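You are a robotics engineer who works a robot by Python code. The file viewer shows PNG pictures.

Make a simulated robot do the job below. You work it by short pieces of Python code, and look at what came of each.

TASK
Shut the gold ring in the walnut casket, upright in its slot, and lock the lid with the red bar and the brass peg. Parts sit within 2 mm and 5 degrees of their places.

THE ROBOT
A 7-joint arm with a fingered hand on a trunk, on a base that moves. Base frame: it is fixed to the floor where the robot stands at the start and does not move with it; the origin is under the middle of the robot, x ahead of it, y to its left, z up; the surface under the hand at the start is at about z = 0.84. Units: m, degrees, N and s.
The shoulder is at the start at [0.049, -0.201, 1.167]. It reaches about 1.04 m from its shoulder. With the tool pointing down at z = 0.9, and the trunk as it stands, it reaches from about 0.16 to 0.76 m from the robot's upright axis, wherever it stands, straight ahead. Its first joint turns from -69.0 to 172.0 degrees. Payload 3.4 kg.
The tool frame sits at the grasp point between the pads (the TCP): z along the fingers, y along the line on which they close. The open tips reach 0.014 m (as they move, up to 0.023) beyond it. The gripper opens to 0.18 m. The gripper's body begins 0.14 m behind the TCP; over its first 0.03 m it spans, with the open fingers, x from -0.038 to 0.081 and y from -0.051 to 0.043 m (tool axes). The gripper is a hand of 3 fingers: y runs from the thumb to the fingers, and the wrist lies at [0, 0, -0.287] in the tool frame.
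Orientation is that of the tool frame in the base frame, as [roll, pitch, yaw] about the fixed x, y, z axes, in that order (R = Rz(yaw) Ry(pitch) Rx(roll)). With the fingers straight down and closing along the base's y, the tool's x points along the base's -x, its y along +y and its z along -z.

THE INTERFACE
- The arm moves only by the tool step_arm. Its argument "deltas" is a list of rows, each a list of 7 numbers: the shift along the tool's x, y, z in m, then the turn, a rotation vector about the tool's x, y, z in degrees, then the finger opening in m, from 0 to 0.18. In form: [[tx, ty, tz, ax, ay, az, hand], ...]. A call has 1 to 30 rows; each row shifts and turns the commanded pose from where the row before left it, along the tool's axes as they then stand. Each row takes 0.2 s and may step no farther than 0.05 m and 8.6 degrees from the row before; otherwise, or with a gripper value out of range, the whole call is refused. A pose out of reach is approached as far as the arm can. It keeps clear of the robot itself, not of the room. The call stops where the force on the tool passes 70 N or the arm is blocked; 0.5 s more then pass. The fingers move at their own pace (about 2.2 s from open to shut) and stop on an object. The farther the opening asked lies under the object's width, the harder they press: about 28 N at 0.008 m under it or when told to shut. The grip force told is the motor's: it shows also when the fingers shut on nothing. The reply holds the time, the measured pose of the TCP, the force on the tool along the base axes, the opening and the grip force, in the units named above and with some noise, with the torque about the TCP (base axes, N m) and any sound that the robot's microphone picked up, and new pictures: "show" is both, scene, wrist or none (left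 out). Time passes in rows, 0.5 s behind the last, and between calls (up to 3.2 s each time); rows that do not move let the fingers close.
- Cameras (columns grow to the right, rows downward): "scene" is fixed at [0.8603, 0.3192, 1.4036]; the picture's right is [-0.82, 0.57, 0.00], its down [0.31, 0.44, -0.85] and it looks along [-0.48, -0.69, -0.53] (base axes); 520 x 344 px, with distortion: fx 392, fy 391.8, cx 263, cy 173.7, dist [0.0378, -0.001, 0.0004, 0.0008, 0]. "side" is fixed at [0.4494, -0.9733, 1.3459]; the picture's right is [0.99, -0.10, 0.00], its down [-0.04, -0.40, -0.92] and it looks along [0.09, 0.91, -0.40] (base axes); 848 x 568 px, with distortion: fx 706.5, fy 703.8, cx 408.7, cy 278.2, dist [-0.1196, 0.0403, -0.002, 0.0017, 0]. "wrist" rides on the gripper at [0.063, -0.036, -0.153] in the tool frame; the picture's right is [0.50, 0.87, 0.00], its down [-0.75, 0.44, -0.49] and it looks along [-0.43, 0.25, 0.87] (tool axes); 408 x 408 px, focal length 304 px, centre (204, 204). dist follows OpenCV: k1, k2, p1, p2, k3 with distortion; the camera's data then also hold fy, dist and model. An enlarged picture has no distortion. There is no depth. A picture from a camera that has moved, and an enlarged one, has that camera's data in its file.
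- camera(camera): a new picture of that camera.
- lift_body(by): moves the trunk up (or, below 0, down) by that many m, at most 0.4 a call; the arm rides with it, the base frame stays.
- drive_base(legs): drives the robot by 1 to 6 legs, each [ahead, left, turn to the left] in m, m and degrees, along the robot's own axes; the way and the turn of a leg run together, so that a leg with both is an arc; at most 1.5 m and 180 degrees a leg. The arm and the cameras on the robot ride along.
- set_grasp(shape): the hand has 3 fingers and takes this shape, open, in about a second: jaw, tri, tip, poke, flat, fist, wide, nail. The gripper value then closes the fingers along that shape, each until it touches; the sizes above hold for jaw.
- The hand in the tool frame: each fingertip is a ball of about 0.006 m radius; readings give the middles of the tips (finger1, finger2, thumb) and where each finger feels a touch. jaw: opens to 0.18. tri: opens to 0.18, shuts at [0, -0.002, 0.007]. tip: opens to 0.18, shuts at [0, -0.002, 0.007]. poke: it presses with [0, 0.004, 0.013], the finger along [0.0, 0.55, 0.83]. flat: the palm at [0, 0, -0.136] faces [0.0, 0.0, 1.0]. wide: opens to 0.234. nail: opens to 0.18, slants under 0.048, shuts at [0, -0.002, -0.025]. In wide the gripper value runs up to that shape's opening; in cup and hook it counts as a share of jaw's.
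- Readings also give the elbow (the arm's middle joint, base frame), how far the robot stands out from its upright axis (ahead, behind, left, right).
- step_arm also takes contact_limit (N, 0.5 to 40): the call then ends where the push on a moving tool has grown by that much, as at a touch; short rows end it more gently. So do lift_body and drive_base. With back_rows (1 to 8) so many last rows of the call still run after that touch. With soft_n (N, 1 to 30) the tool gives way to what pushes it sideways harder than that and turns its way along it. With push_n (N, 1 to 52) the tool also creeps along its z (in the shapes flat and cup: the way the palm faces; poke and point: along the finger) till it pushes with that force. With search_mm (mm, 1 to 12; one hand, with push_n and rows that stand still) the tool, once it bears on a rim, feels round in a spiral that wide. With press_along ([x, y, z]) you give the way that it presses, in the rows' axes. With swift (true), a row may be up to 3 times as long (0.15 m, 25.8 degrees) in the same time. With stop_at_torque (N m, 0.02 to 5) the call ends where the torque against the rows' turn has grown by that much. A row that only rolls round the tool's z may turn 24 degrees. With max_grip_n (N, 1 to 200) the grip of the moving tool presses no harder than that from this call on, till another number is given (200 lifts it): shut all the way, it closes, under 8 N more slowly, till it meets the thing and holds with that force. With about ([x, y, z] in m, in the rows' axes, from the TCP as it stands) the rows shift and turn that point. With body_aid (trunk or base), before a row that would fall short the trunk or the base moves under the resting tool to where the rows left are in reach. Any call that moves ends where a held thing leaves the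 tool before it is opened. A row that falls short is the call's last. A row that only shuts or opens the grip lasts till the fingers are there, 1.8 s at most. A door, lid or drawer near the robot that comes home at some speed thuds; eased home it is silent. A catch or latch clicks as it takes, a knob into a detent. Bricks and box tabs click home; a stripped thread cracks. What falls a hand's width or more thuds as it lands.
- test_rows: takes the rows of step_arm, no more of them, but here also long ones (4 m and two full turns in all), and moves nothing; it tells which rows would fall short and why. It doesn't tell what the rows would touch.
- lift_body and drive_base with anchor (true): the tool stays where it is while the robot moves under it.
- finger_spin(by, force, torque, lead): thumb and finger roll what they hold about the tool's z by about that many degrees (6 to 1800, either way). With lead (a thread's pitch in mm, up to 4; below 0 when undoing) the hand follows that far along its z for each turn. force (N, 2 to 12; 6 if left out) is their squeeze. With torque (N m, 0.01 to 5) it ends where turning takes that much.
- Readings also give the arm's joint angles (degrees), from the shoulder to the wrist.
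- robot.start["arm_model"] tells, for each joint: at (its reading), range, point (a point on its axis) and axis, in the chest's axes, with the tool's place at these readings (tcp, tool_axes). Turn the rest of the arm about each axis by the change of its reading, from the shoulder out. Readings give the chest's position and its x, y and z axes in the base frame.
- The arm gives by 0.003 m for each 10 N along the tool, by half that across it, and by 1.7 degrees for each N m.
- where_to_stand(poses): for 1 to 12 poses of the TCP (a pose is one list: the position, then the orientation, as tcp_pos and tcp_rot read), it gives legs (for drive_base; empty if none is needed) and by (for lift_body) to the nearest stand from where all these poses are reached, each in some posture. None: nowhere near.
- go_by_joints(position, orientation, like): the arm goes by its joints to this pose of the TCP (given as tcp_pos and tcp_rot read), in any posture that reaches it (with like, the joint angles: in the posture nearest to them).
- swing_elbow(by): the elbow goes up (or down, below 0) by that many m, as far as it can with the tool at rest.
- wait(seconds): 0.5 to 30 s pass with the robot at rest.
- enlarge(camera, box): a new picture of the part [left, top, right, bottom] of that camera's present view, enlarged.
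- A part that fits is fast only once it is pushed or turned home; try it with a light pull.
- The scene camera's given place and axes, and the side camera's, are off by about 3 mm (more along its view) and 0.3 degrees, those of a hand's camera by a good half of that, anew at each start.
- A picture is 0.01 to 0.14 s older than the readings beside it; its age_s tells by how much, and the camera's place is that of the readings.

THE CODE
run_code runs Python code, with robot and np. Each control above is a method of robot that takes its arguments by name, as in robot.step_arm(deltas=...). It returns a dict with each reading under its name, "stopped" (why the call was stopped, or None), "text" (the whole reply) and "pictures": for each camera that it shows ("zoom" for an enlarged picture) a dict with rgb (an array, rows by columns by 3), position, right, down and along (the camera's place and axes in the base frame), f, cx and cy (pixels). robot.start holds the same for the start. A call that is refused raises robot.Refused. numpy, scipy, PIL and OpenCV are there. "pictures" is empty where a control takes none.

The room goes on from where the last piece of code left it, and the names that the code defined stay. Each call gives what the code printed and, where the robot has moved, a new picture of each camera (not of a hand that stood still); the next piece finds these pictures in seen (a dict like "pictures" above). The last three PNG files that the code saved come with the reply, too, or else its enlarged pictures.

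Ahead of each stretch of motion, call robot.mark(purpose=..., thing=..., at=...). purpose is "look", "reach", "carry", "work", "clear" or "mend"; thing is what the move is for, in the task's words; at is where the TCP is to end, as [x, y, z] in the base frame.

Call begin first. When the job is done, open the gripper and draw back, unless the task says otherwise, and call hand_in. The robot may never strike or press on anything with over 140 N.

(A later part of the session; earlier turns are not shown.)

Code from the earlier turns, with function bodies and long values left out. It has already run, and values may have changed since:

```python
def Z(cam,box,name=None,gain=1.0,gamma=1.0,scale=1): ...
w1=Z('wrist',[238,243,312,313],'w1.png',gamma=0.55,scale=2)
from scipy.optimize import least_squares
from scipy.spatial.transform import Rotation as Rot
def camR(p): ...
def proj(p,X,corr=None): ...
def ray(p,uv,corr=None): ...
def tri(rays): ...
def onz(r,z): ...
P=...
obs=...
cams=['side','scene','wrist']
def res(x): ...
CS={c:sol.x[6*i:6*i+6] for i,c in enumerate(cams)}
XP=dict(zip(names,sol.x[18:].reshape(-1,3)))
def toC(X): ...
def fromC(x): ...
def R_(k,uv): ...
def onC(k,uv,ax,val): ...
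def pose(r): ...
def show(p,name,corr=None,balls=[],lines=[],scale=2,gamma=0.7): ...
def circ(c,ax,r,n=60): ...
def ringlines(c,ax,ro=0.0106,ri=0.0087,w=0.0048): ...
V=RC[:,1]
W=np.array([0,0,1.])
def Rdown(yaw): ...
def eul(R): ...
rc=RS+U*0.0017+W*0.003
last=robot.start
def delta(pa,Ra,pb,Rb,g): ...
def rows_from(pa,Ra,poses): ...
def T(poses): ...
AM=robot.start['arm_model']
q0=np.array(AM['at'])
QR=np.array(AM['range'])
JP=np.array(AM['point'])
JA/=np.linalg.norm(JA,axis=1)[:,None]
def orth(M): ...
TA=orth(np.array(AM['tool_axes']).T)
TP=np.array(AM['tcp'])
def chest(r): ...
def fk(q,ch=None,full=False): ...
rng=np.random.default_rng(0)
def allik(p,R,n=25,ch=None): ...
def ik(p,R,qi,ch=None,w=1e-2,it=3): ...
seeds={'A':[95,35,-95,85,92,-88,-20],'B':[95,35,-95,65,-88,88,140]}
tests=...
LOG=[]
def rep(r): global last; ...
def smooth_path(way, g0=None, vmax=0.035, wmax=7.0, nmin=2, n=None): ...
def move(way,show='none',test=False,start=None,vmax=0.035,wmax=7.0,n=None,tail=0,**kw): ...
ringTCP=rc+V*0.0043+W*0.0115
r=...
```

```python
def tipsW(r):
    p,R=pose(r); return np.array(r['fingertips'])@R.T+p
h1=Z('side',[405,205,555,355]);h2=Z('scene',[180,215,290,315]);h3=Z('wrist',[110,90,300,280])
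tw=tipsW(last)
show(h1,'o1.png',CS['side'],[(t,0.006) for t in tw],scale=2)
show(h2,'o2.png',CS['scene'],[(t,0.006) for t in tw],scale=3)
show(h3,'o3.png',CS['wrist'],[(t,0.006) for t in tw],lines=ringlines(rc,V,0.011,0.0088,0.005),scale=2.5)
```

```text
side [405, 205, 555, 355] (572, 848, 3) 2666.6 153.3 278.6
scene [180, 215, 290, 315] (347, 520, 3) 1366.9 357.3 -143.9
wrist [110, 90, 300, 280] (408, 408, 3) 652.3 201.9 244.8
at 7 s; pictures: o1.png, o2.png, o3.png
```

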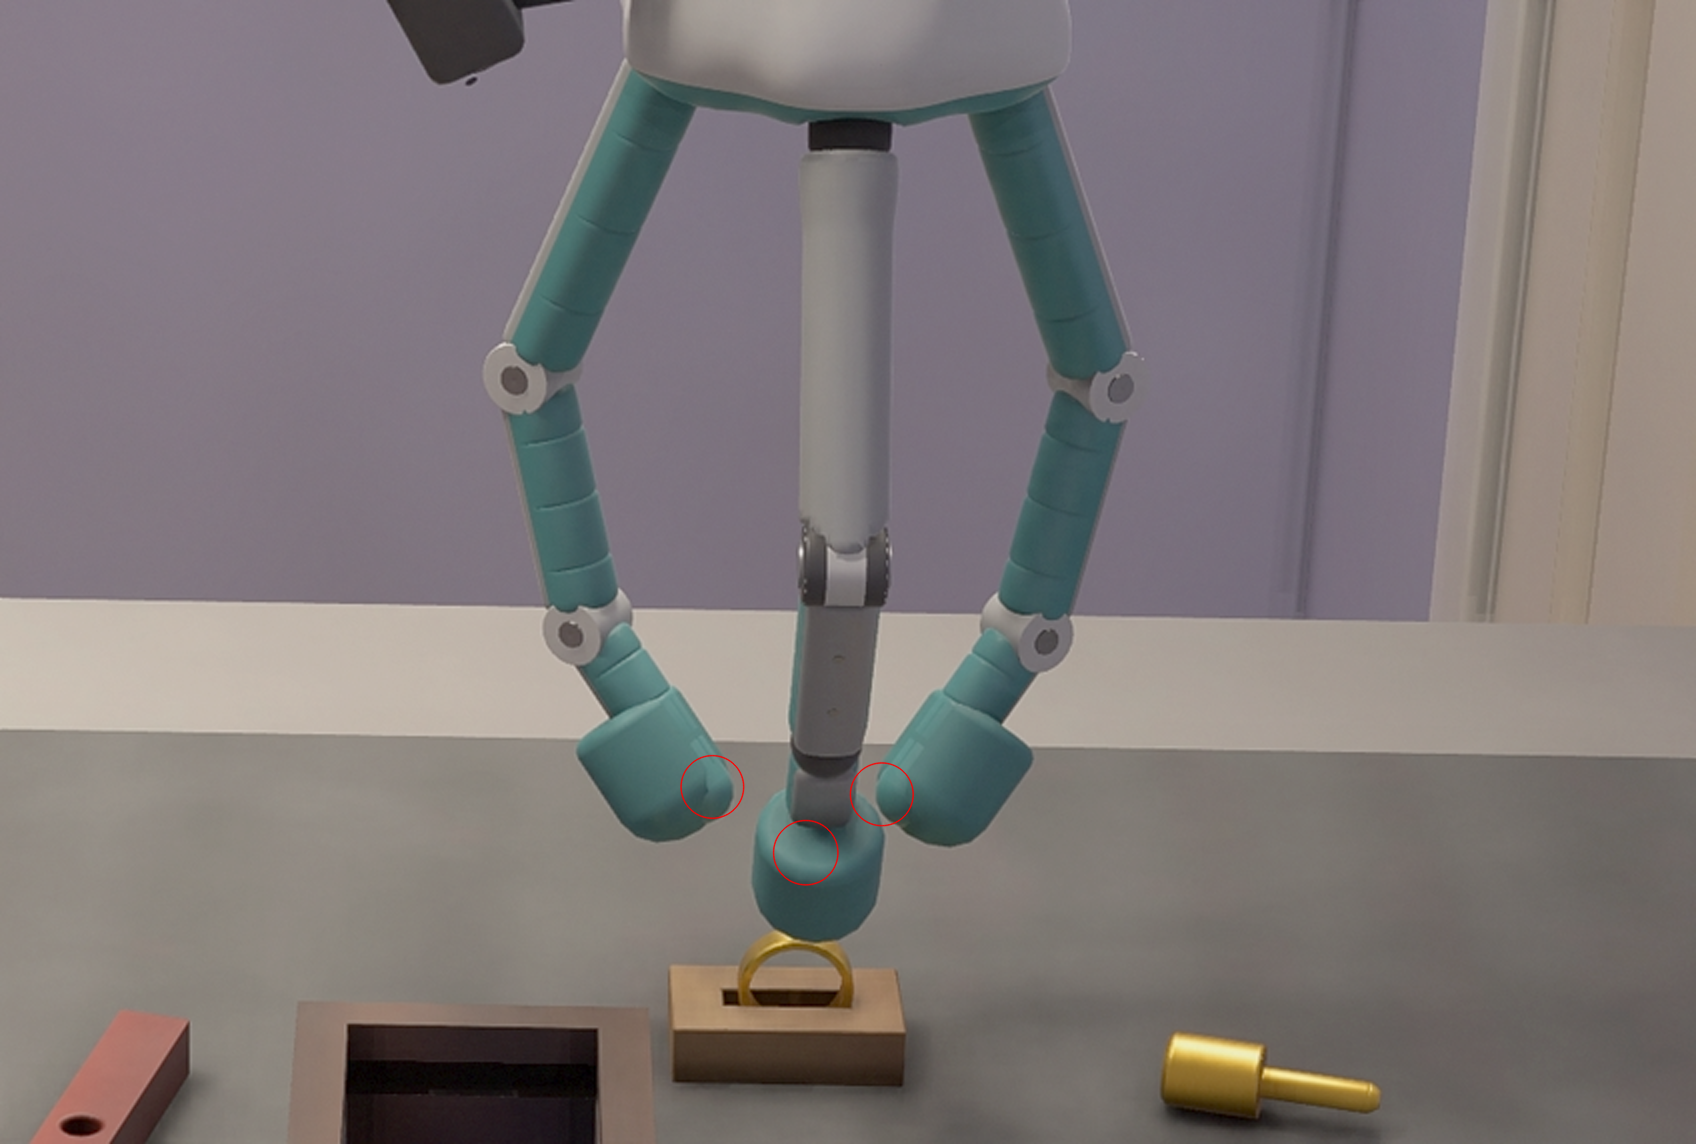

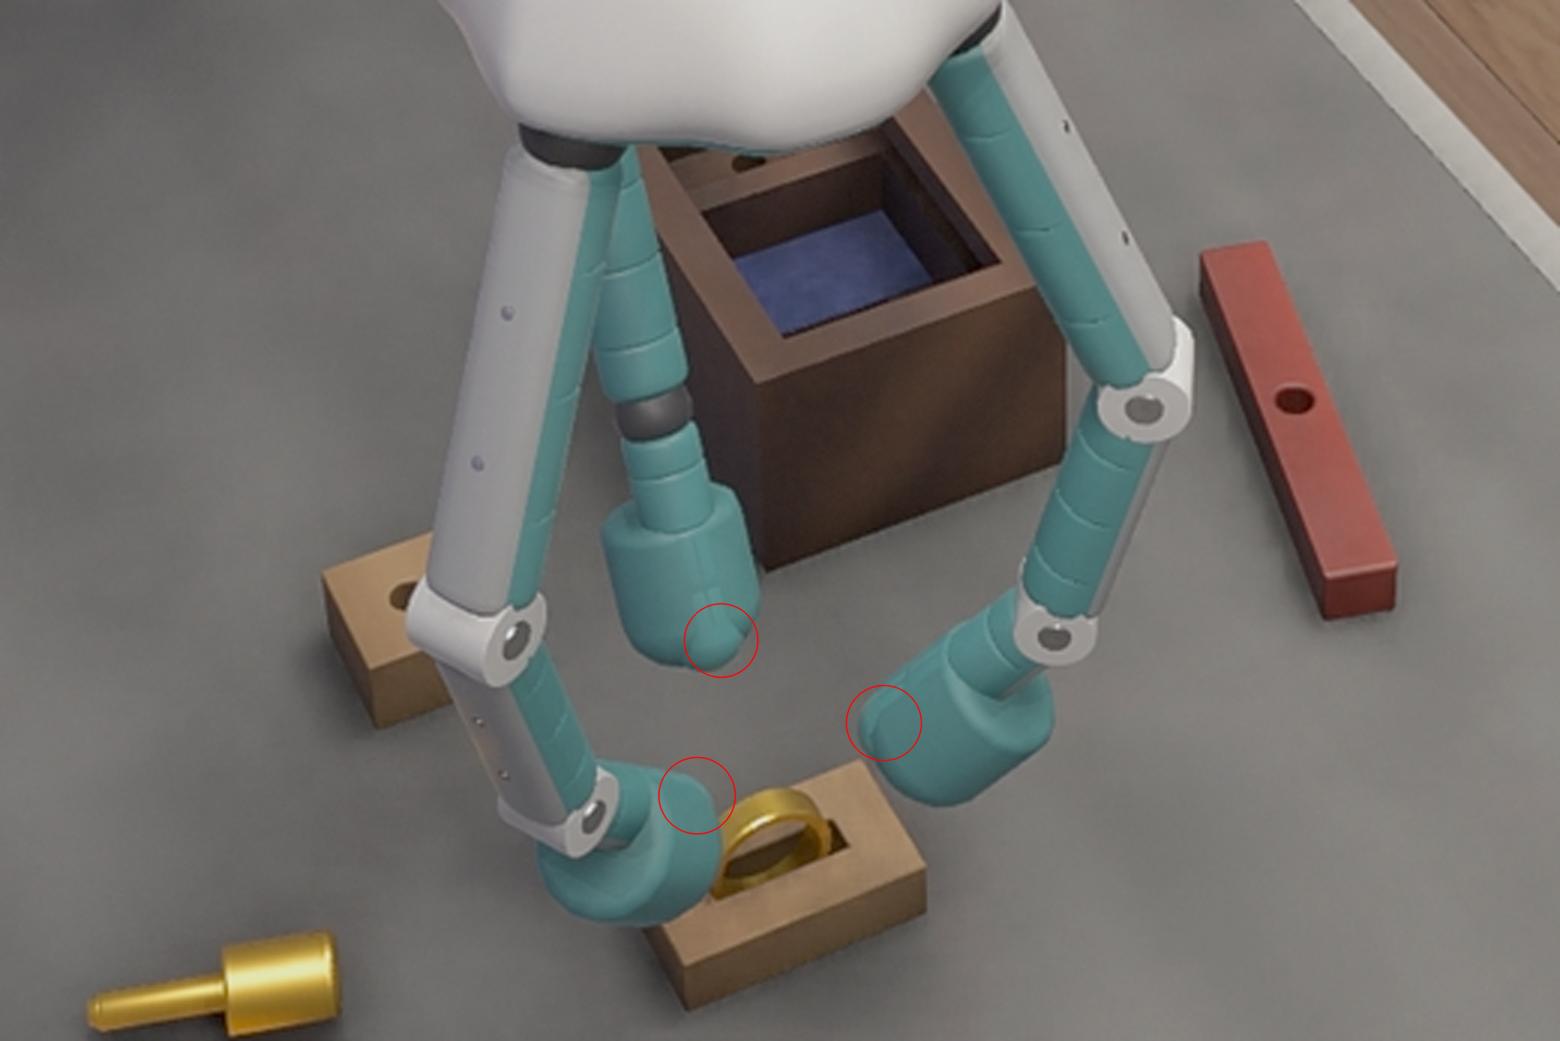

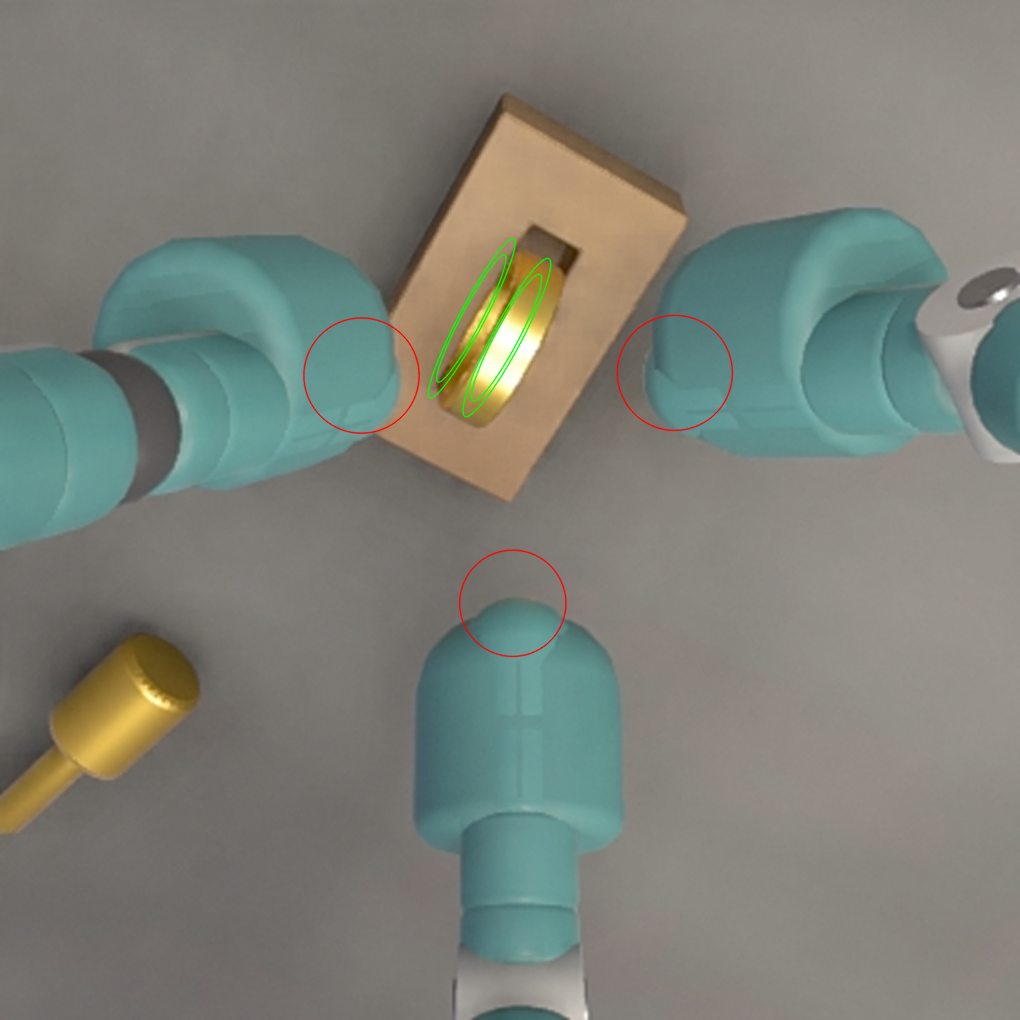

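```python
r=robot.camera(camera='wrist'); print(r['text'], r.keys())
r=rep(robot.wait(seconds=0.5))
h1=Z('side',[425,265,525,350]);h2=Z('scene',[190,245,280,315]);h3=Z('wrist',[110,90,300,280])
tw=tipsW(last)
show(h1,'o1.png',CS['side'],[(t,0.006) for t in tw],scale=1.5)
show(h2,'o2.png',CS['scene'],[(t,0.006) for t in tw],scale=2.5)
show(h3,'o3.png',CS['wrist'],[(t,0.006) for t in tw],lines=ringlines(rc,V,0.011,0.0088,0.005),scale=2.5)
```

```text
taken dict_keys(['stopped', 'text', 'taken', 'pictures'])
time: 7.6
tcp_pos: [0.6351, -0.0797, 0.9041]
tcp_rot: [-179.7, 0.2, 172.1]
ft_force: [-0.7, 0.8, 0.0]
mean force: [0.29, 0.04, 0.08]
wrist_torque: [-0.02, 0.0, -0.01]
gripper_width: 0.0253
gripper_force: 0.1
shape: jaw
fingertips: [[0.0162, 0.0089, 0.0067], [-0.0163, 0.0094, 0.0073], [-0.0003, -0.0185, 0.0068]]
joint angles: [99.1, 27.6, -91.1, 72.7, -87.8, 91.6, 143.0]
elbow: [0.4086, -0.3532, 1.1858]
trunk travel left (down, up): [-0.275, 0.267]
robot x, y, heading: [-0.0037, 0.001, 0.2]
stands out: [0.731, 0.256, 0.239, 0.428]
chest position: [0.0349, -0.0048, 1.166]
chest axes: [[0.9948, 0.0004, -0.1022], [0.0, 1.0, 0.0034], [0.1022, -0.0033, 0.9948]]
side [425, 265, 525, 350] (572, 848, 3) 4716.4 -20.0 88.2
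scene [190, 245, 280, 315] (347, 520, 3) 1954.8 399.1 -354.8
wrist [110, 90, 300, 280] (408, 408, 3) 652.3 201.9 244.8
at 8 s; pictures: scene, wrist, side, o1.png, o2.png, o3.png
```

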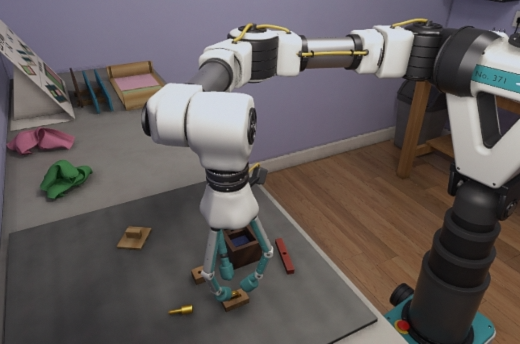

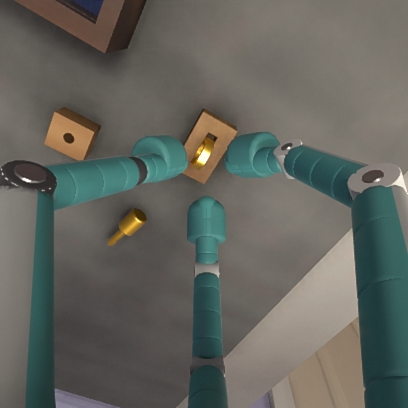

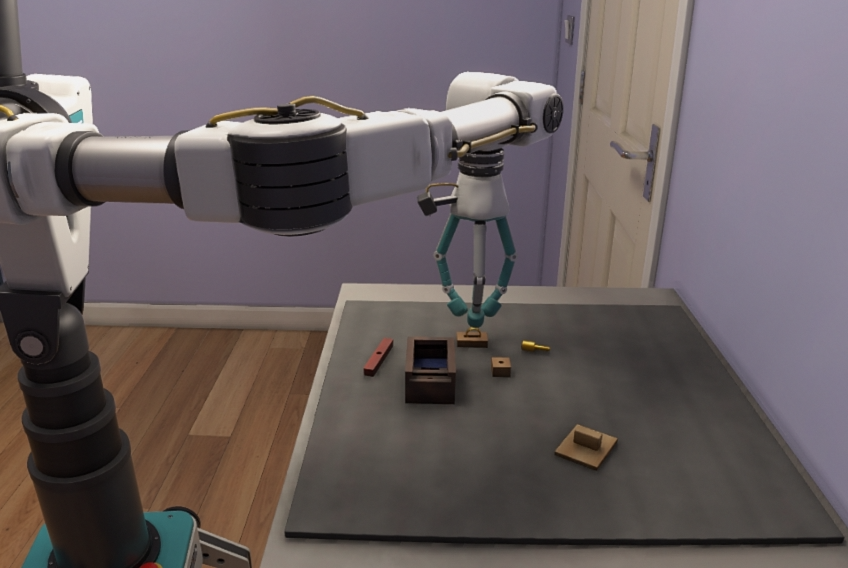

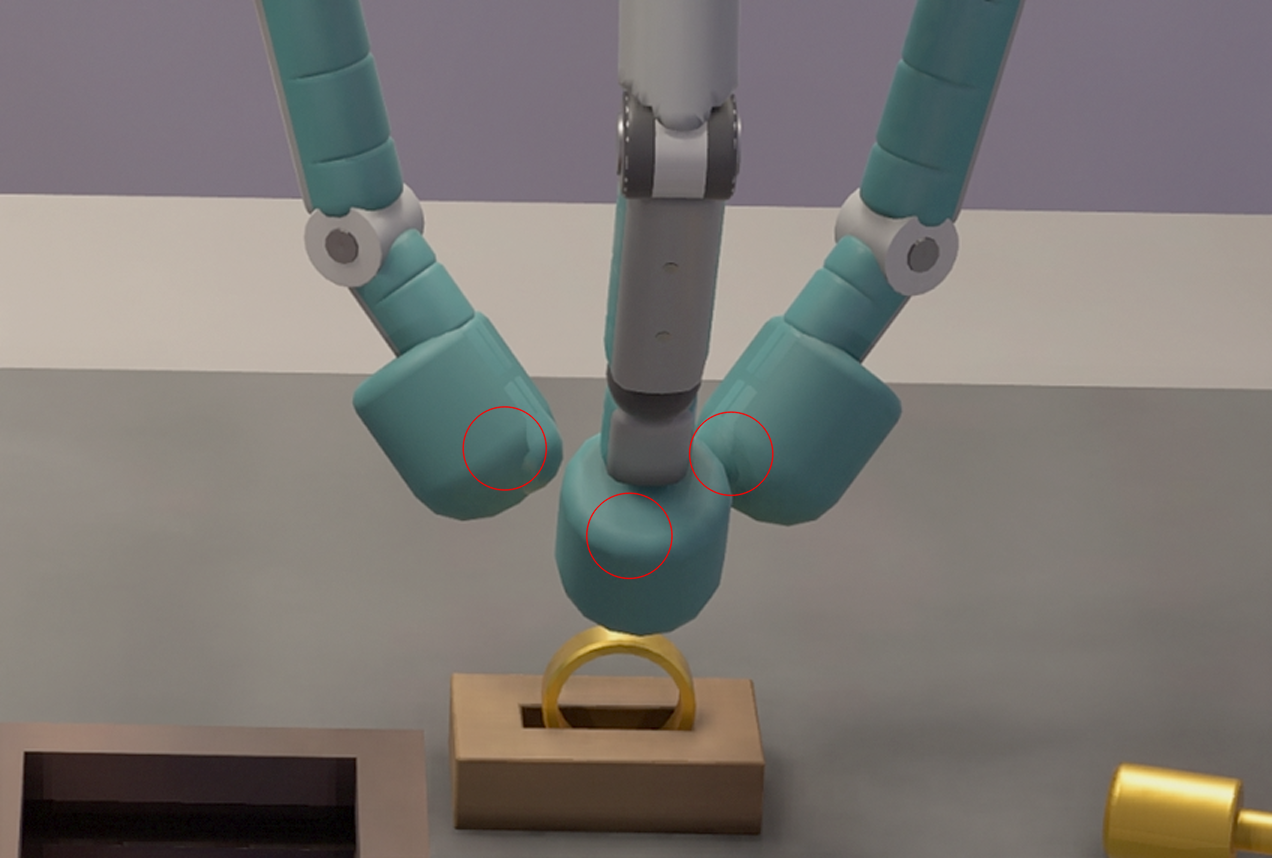

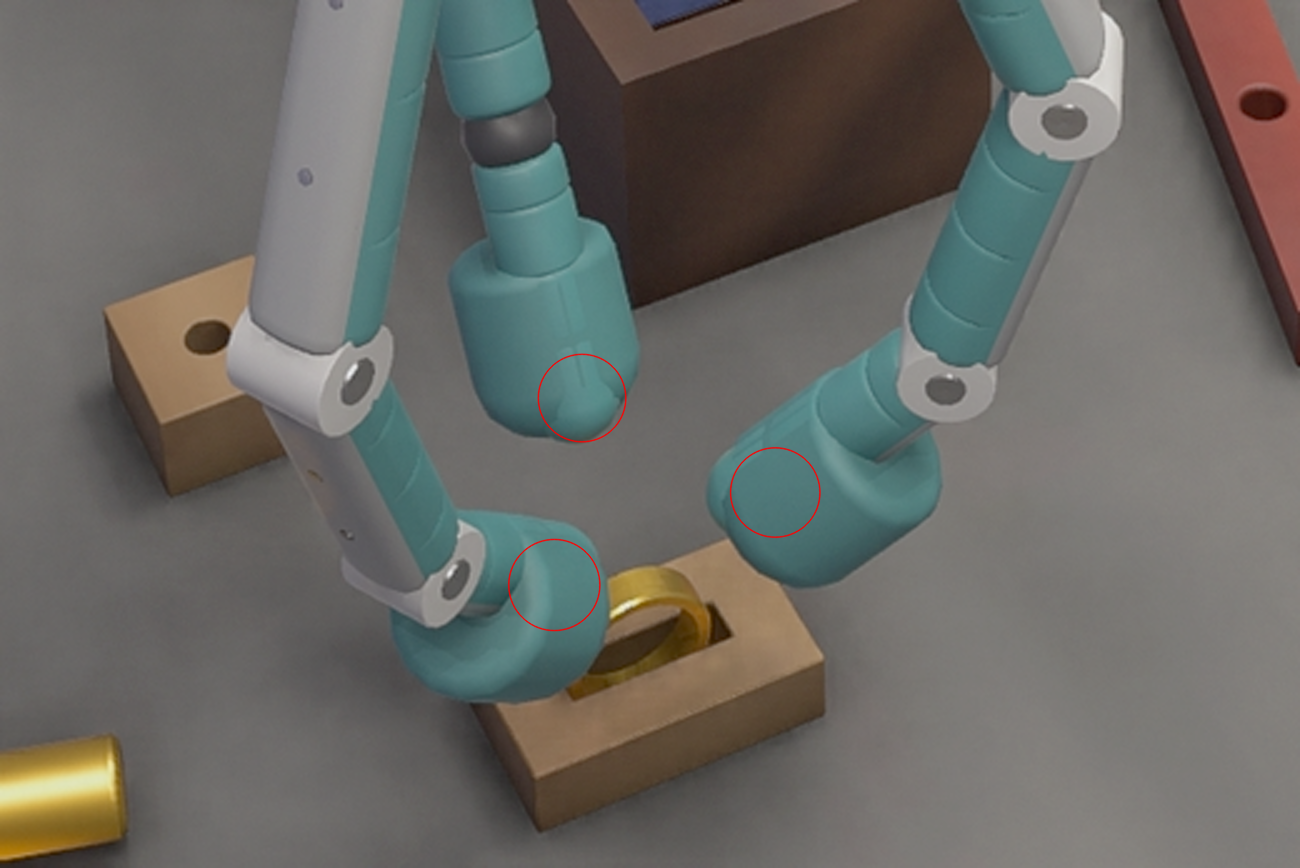

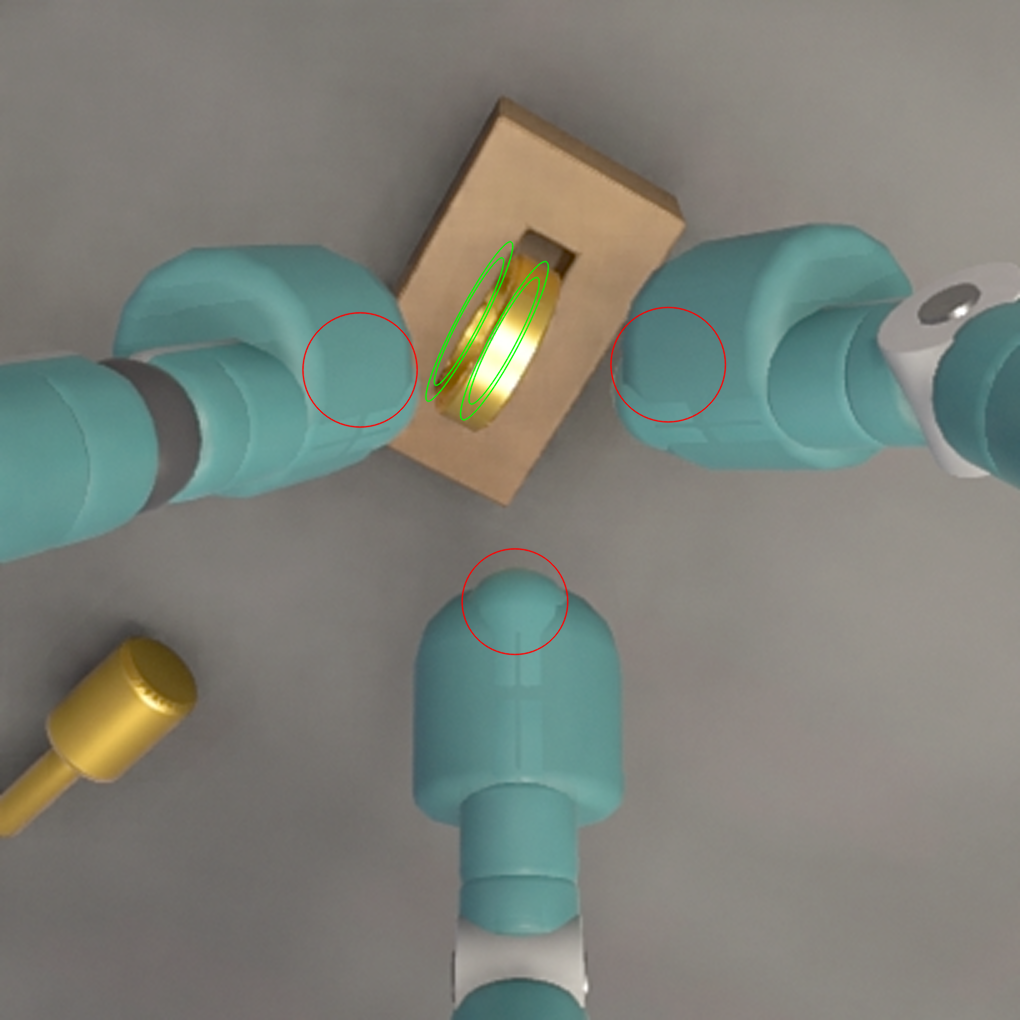

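```python
for i in range(3):
    p=robot.camera(camera='wrist')['pictures']['wrist']; print(p['position'],p['right'],p['along'],p['age_s'])
print(h3['position'],h3['right'],h3['along'])
pa,Ra=pose(last); print(Ra.T@(h3['position']-pa),camR(h3)@Ra)
pa0,Ra0=pose(robot.start); print(Ra0.T@(w1['position']-pa0),camR(w1)@Ra0)
# finger1 joints from two faces
def fingerplane(rayw,ang,d):
    C,dv=rayw; C=Ra.T@(C-pa); dv=Ra.T@dv
    er=np.array([np.cos(ang),np.sin(ang),0]); et=np.array([-np.sin(ang),np.cos(ang),0])
    t=(d-C@et)/(dv@et); X=C+t*dv
    return (np.array([X@er,X[2]])*1000).round(1)
for d in [0.006,0.007,0.008]:
    print(d,'f1 side',fingerplane(ray(h1,np.array([342,245])/1.5,CS['side']),np.radians(30),-d),'f2 side',fingerplane(ray(h1,np.array([922,254])/1.5,CS['side']),np.radians(150),d),
      'f1 scene',fingerplane(ray(h2,np.array([945,388])/2.5,CS['scene']),np.radians(30),d),'PIP',fingerplane(ray(h2,np.array([1063,121])/2.5,CS['scene']),np.radians(30),d))
wf=robot.camera(camera='wrist')['pictures']['wrist']
w6=Z('wrist',[20,0,160,170],'w6.png',gamma=0.6,scale=2.5)
w7=Z('wrist',[170,100,250,190],'w7.png',gamma=0.7,scale=2.5)
w8=Z('wrist',[95,195,160,255],'w8.png',gamma=0.7,scale=2)
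```

```text
[ 0.5694 -0.1056  1.059 ] [-0.3772  0.9261 -0.0056] [ 0.4569  0.1808 -0.8709] 0.026
[ 0.5694 -0.1056  1.059 ] [-0.3772  0.9261 -0.0056] [ 0.4569  0.1808 -0.8709] 0.026
[ 0.5694 -0.1056  1.059 ] [-0.3772  0.9261 -0.0056] [ 0.4569  0.1808 -0.8709] 0.026
[ 0.5694 -0.1056  1.059 ] [-0.3772  0.9261 -0.0056] [ 0.4569  0.1808 -0.8709]
[ 0.061  -0.0355 -0.1549] [[ 0.5009  0.8655 -0.0007]
 [-0.7541  0.4361 -0.491 ]
 [-0.4247  0.2465  0.8711]]
[ 0.0621 -0.036  -0.1527] [[ 0.4984  0.8669  0.0002]
 [-0.7543  0.4338 -0.4928]
 [-0.4273  0.2455  0.8701]]
0.006 f1 side [ 42.7 -21.7] f2 side [ 46.1 -20.7] f1 scene [ 41.8 -21.5] PIP [ 56.6 -69.7]
0.007 f1 side [ 42.2 -22.3] f2 side [ 45.4 -21.3] f1 scene [ 41.8 -22.5] PIP [ 56.6 -70.7]
0.008 f1 side [ 41.6 -22.8] f2 side [ 44.6 -21.8] f1 scene [ 41.9 -23.6] PIP [ 56.6 -71.6]
wrist [20, 0, 160, 170] (408, 408, 3) 729.0 477.6 489.6
wrist [170, 100, 250, 190] (408, 408, 3) 1377.1 176.8 471.5
wrist [95, 195, 160, 255] (408, 408, 3) 1906.7 684.2 72.2
at 8 s; pictures: w6.png, w7.png, w8.png
```

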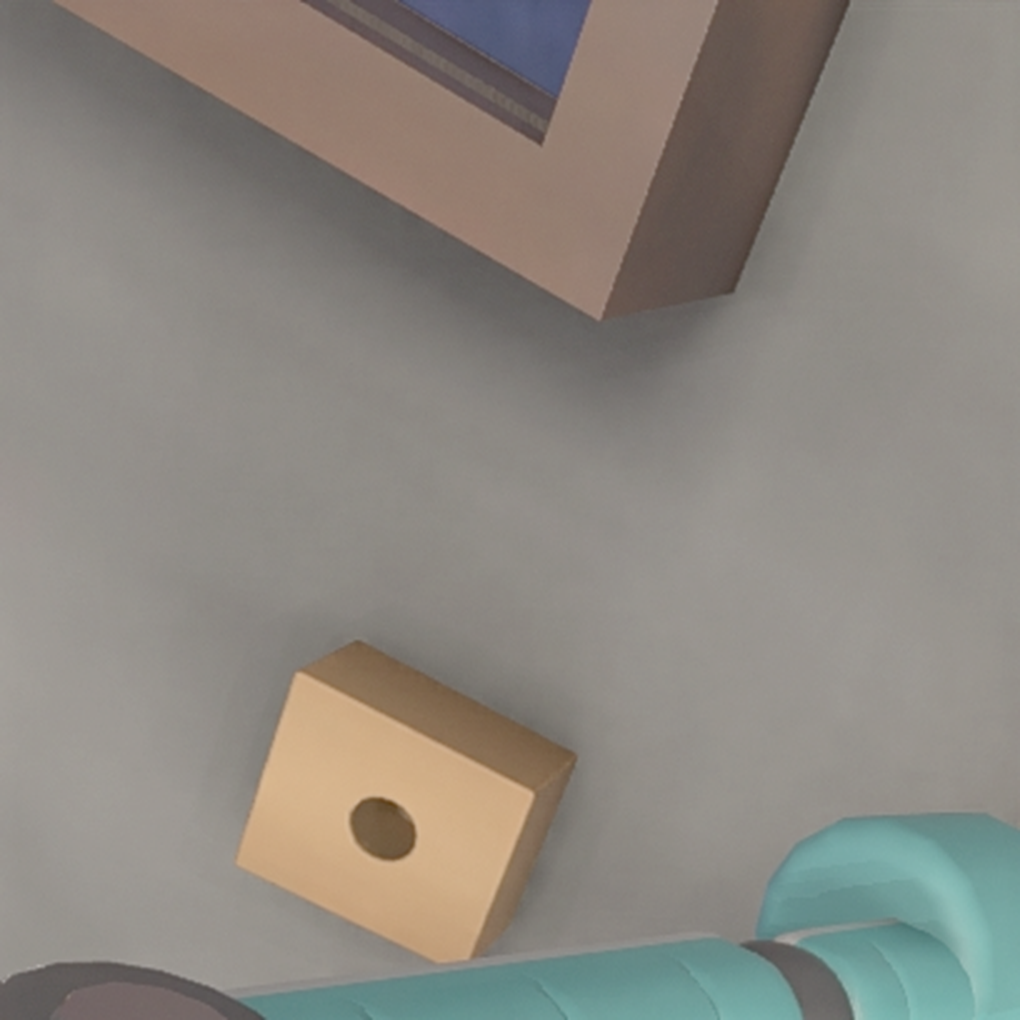

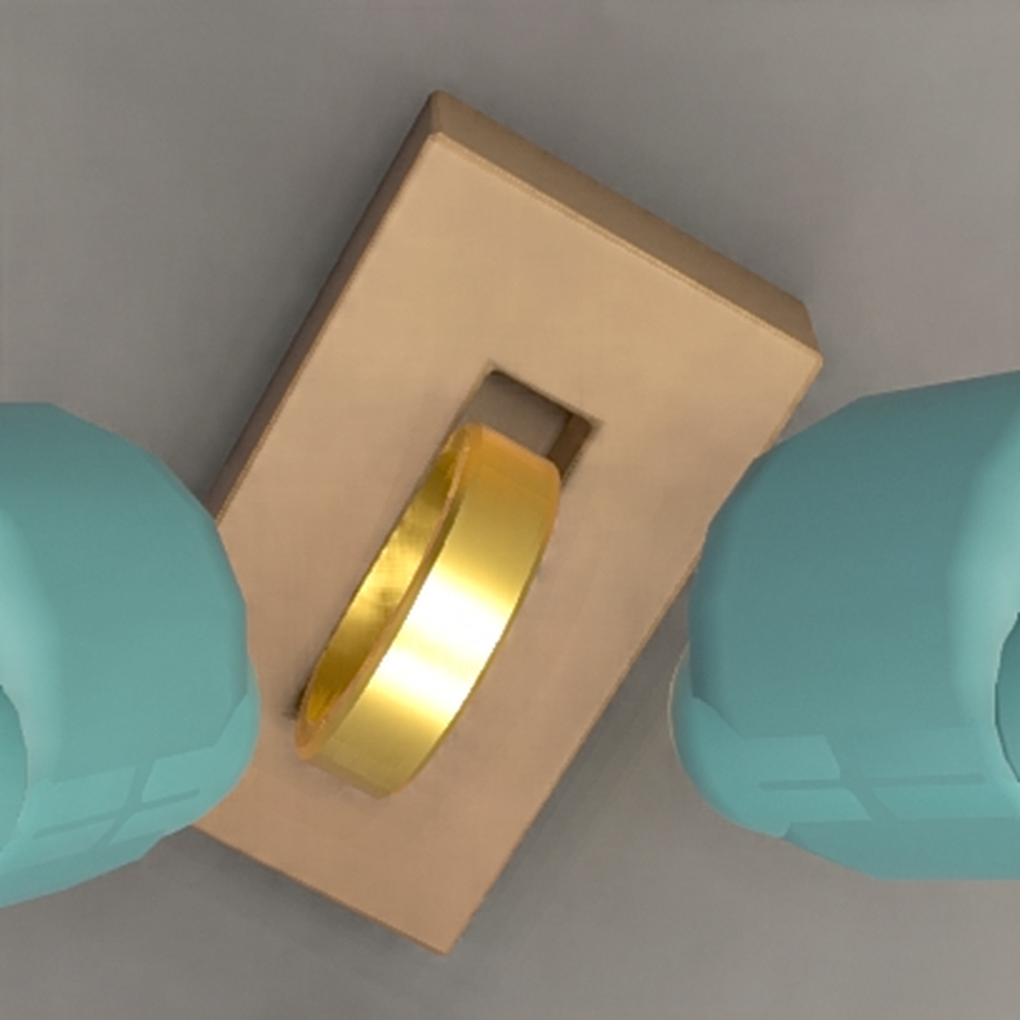

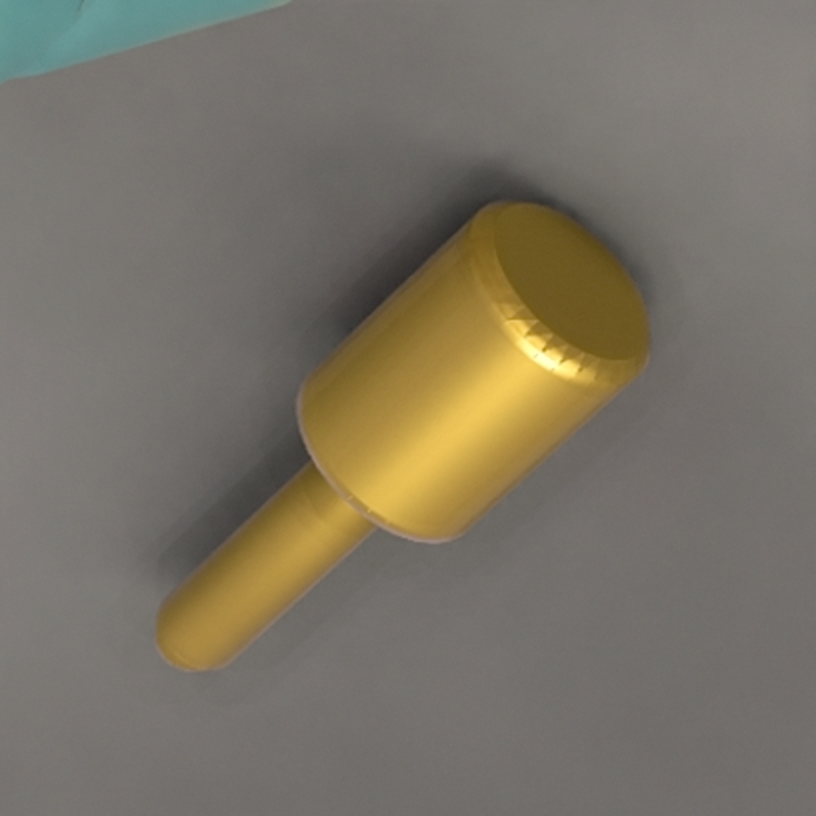

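```python
P['w6']=(w6,2.5,'wrist');P['w7']=(w7,2.5,'wrist');P['w8']=(w8,2,'wrist')
obs['T++']['w6']=(601,321); obs['I++']['w6']=(543,146); obs['B++']=dict(w6=(735,292),c1=(451,668))
obs['S--']['w6']=(297,672); obs['S-+']['w6']=(533,793); obs['S+-']['w6']=(235,862); obs['Sh']['w6']=(383,829)
obs['R--']['w7']=(437,134); obs['R-+']['w7']=(823,362); obs['R++']['w7']=(446,955)
names=list(obs)
X0=np.array([tri([R_(k,uv) for k,uv in obs[n].items()])[0] for n in names])
def res(x,det=False):
    cs={c:x[6*i:6*i+6] for i,c in enumerate(cams)}
    X=x[18:].reshape(-1,3); r=[]
    for i,n in enumerate(names):
        for k,uv in obs[n].items():
            p,s,c=P[k]
            d=np.linalg.norm(X[i]-p['position'])
            e=(proj(p,X[i],cs[c])[0]-np.array(uv)/s)/p['f']*d
            if det and k in('w6','w7'): print(n,k,(e*1000).round(2))
            r+=list(e/0.0002)
    for c in cams:
        k=0.6 if c=='wrist' else 1
        r+=list(cs[c][:3]/(np.array([.002,.002,.004])*k))+list(cs[c][3:]/np.radians(0.25*k))
    return np.array(r)
sol=least_squares(res,np.r_[np.concatenate([CS[c] for c in cams]),X0.ravel()],x_scale=0.001)
CS={c:sol.x[6*i:6*i+6] for i,c in enumerate(cams)}
for c in cams: print(c,CS[c][:3]*1000,np.degrees(CS[c][3:]))
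XPo=XP; XP=dict(zip(names,sol.x[18:].reshape(-1,3)))
for n in ['T--','T++','B--','R--','S--','L--','b--']: print(n,XP[n],(XP[n]-XPo[n])*1000)
print(np.sqrt(np.mean(sol.fun**2))); res(sol.x,True)
show(h1,'o1.png',CS['side'],[(t,0.006) for t in tw],scale=1.5)
show(h2,'o2.png',CS['scene'],[(t,0.006) for t in tw],scale=2.5)
show(h3,'o3.png',CS['wrist'],[(t,0.006) for t in tw],scale=2.5)
```

```text
side [0.1381 0.2461 4.1559] [ 0.0918  0.0685 -0.1672]
scene [ 2.3633 -1.7942 -6.4998] [-0.0689  0.2598  0.1933]
wrist [-1.1975 -0.1472  2.1516] [-0.0663  0.0824  0.1081]
T-- [ 0.5231 -0.2277  0.8967] [1.1563 1.7897 0.7095]
T++ [ 0.5965 -0.1468  0.8971] [1.2987 1.9714 1.0182]
B-- [ 0.5233 -0.2272  0.8498] [1.2471 1.8914 0.7106]
R-- [ 0.6116 -0.0909  0.8617] [1.3194 2.244  1.1308]
S-- [ 0.6455 -0.1765  0.8656] [1.3848 2.0133 1.0613]
L-- [ 0.6796 -0.3496  0.8551] [1.3436 1.8284 0.731 ]
b-- [ 0.4747 -0.1555  0.8615] [1.1813 1.9643 0.7602]
0.5609101609262428
T++ w6 [ 0.1  -0.11]
I++ w6 [-0.09 -0.03]
S-- w6 [ 0.11 -0.14]
S+- w6 [0.12 0.16]
S-+ w6 [ 0.09 -0.08]
Sh w6 [-0.06 -0.03]
R-- w7 [-0.14  0.01]
R++ w7 [-0.03  0.17]
R-+ w7 [-0.13  0.01]
B++ w6 [-0.03  0.02]
at 8 s; pictures: o1.png, o2.png, o3.png
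```

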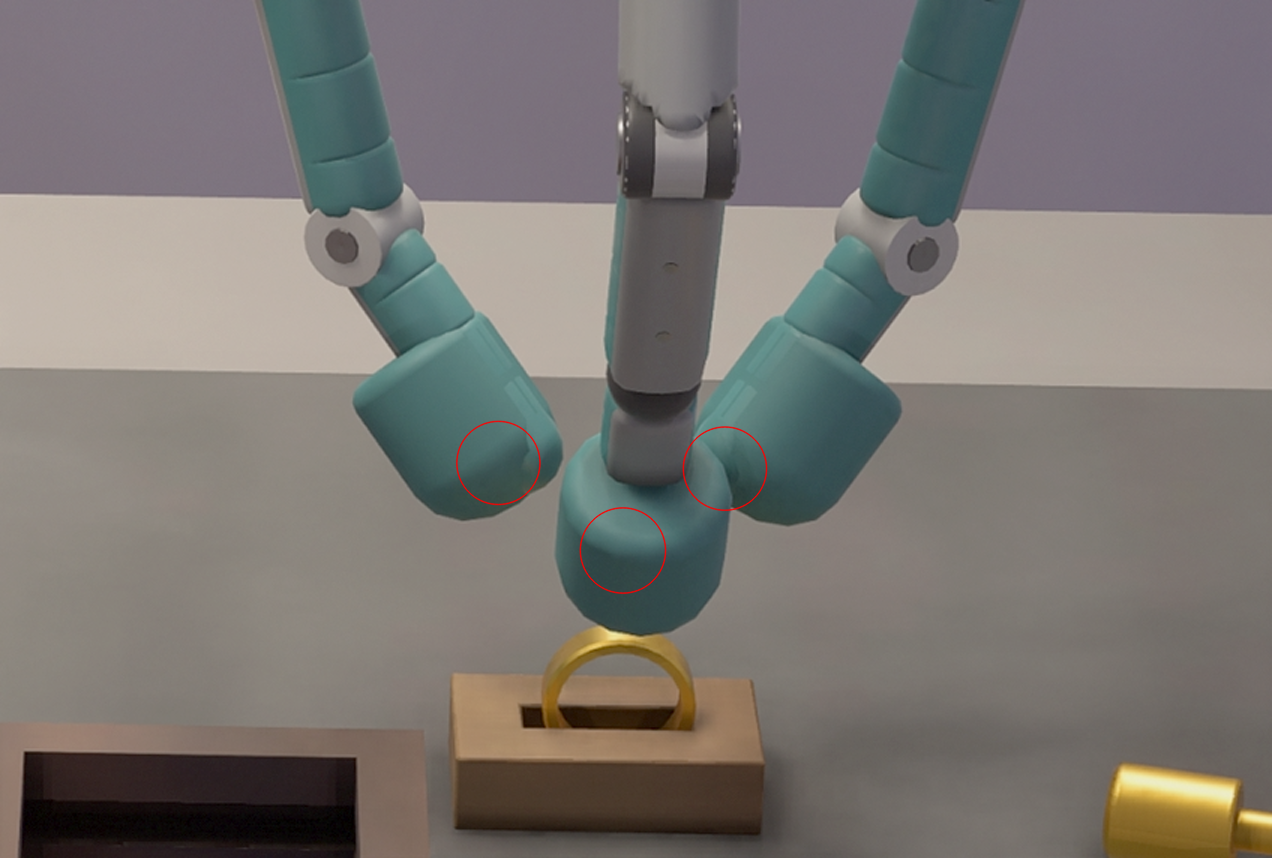

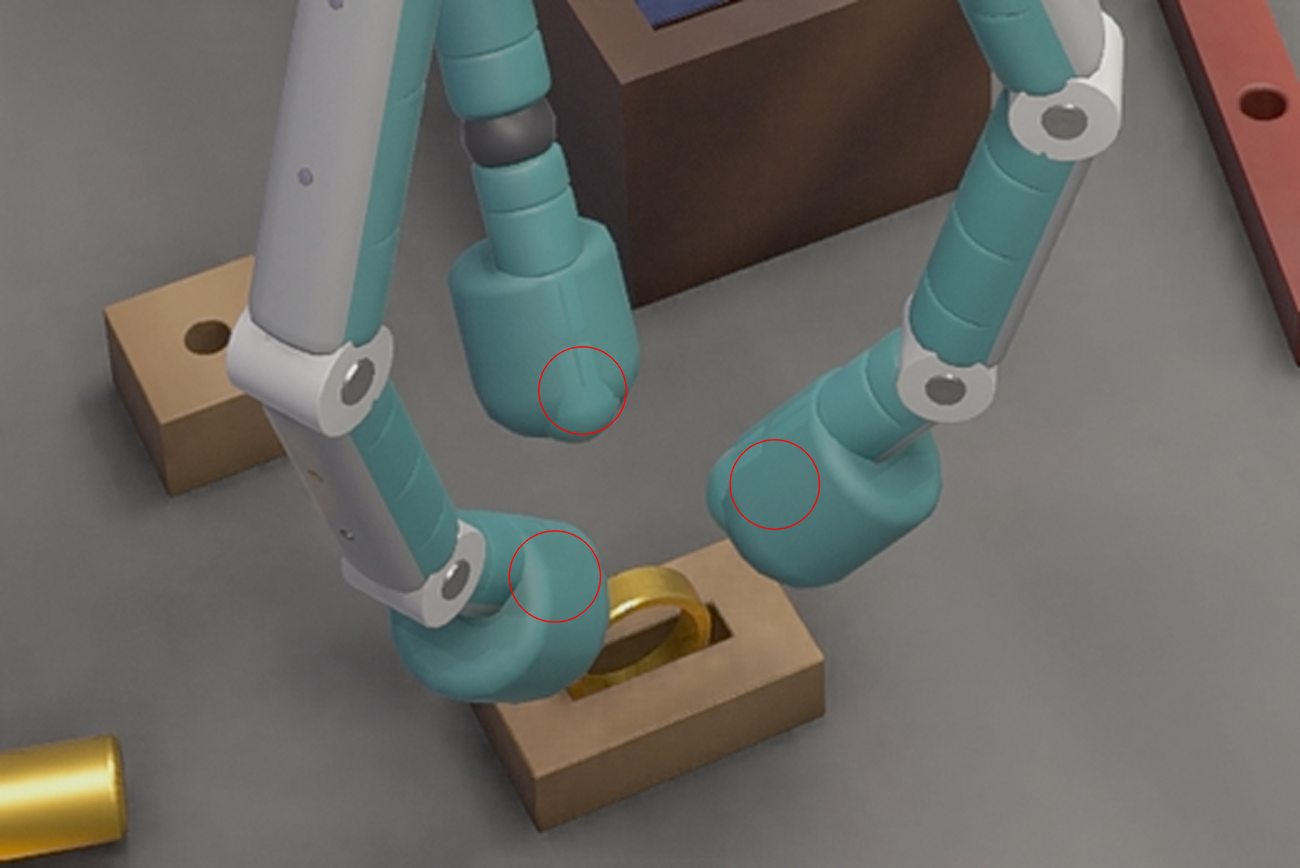

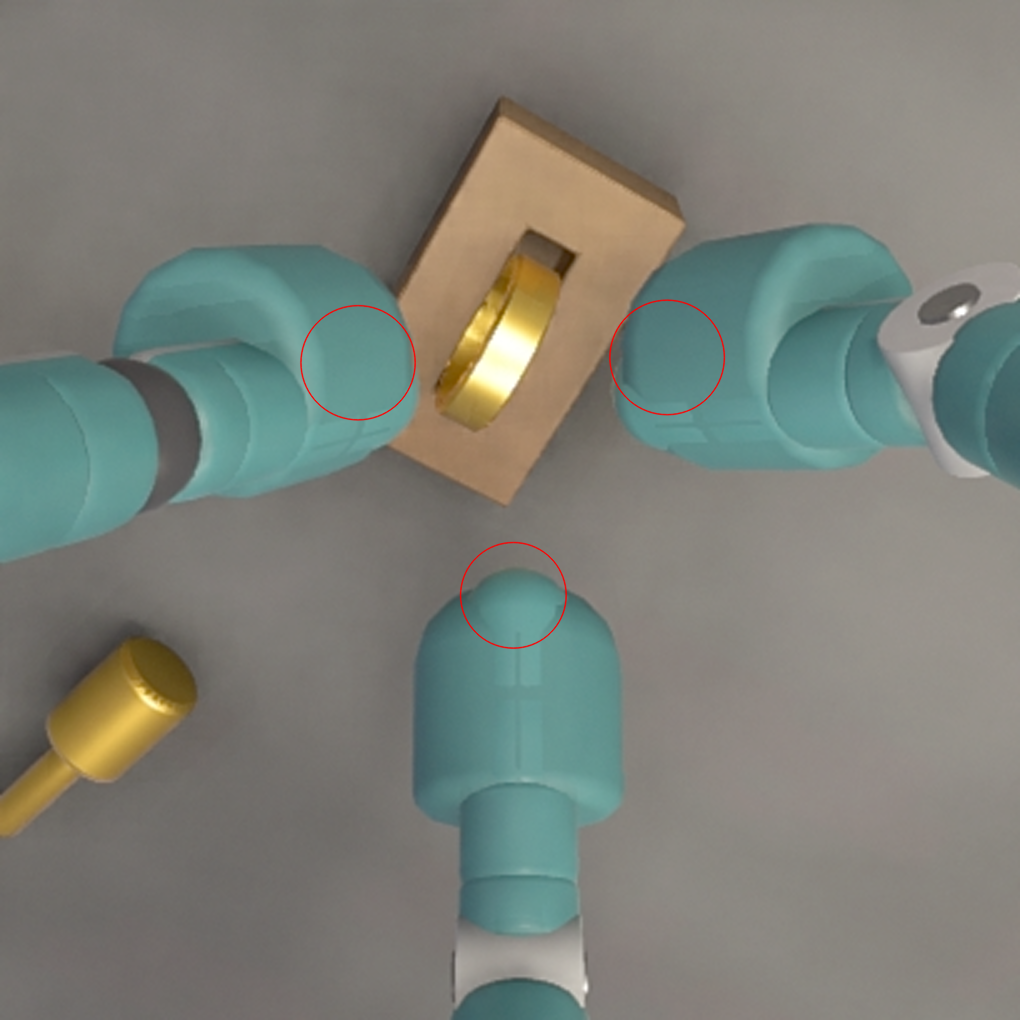

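```python
a_=np.radians(29.45); e_r=np.array([np.cos(np.radians(-30)),np.sin(np.radians(-30)),0])
M_al=-np.sin(a_)*e_r+np.cos(a_)*np.array([0,0,1.]); M_ri=np.array([.5,np.sqrt(3)/2,0]); M_do=np.cross(M_al,M_ri)
MC=np.array([M_ri,M_do,M_al]); print(MC)
mC=np.array([0.0629,-0.0363,-0.153])
def truepose(pic=None):
    if pic is None: pic=robot.camera(camera='wrist')['pictures']['wrist']
    R=camR(pic).T@MC
    return np.array(pic['position'])-R@mC,R
pt,Rt=truepose(h3); print(pt,eul(Rt),pose(last)[0])
def tipsnom(r,z=0.007):
    return np.array([[r*np.cos(a),r*np.sin(a),z] for a in np.radians([30,150,-90])])
tw=tipsnom(0.0187)@Rt.T+pt
h4=Z('wrist',[160,125,255,220])
show(h1,'o1.png',CS['side'],[(t,0.006) for t in tw],scale=1.5)
show(h2,'o2.png',CS['scene'],[(t,0.006) for t in tw],scale=2.5)
show(h4,'o3.png',CS['wrist'],[(t,0.006) for t in tw],scale=2.5)
```

```text
[[ 0.5     0.866   0.    ]
 [-0.7541  0.4354 -0.4917]
 [-0.4258  0.2458  0.8708]]
[ 0.6369 -0.079   0.906 ] [np.float64(-179.71201388822632), np.float64(0.14446679906540005), np.float64(172.16116127969278)] [ 0.6351 -0.0797  0.9041]
wrist [160, 125, 255, 220] (408, 408, 3) 1304.6 189.0 339.3
at 8 s; pictures: o1.png, o2.png, o3.png
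```

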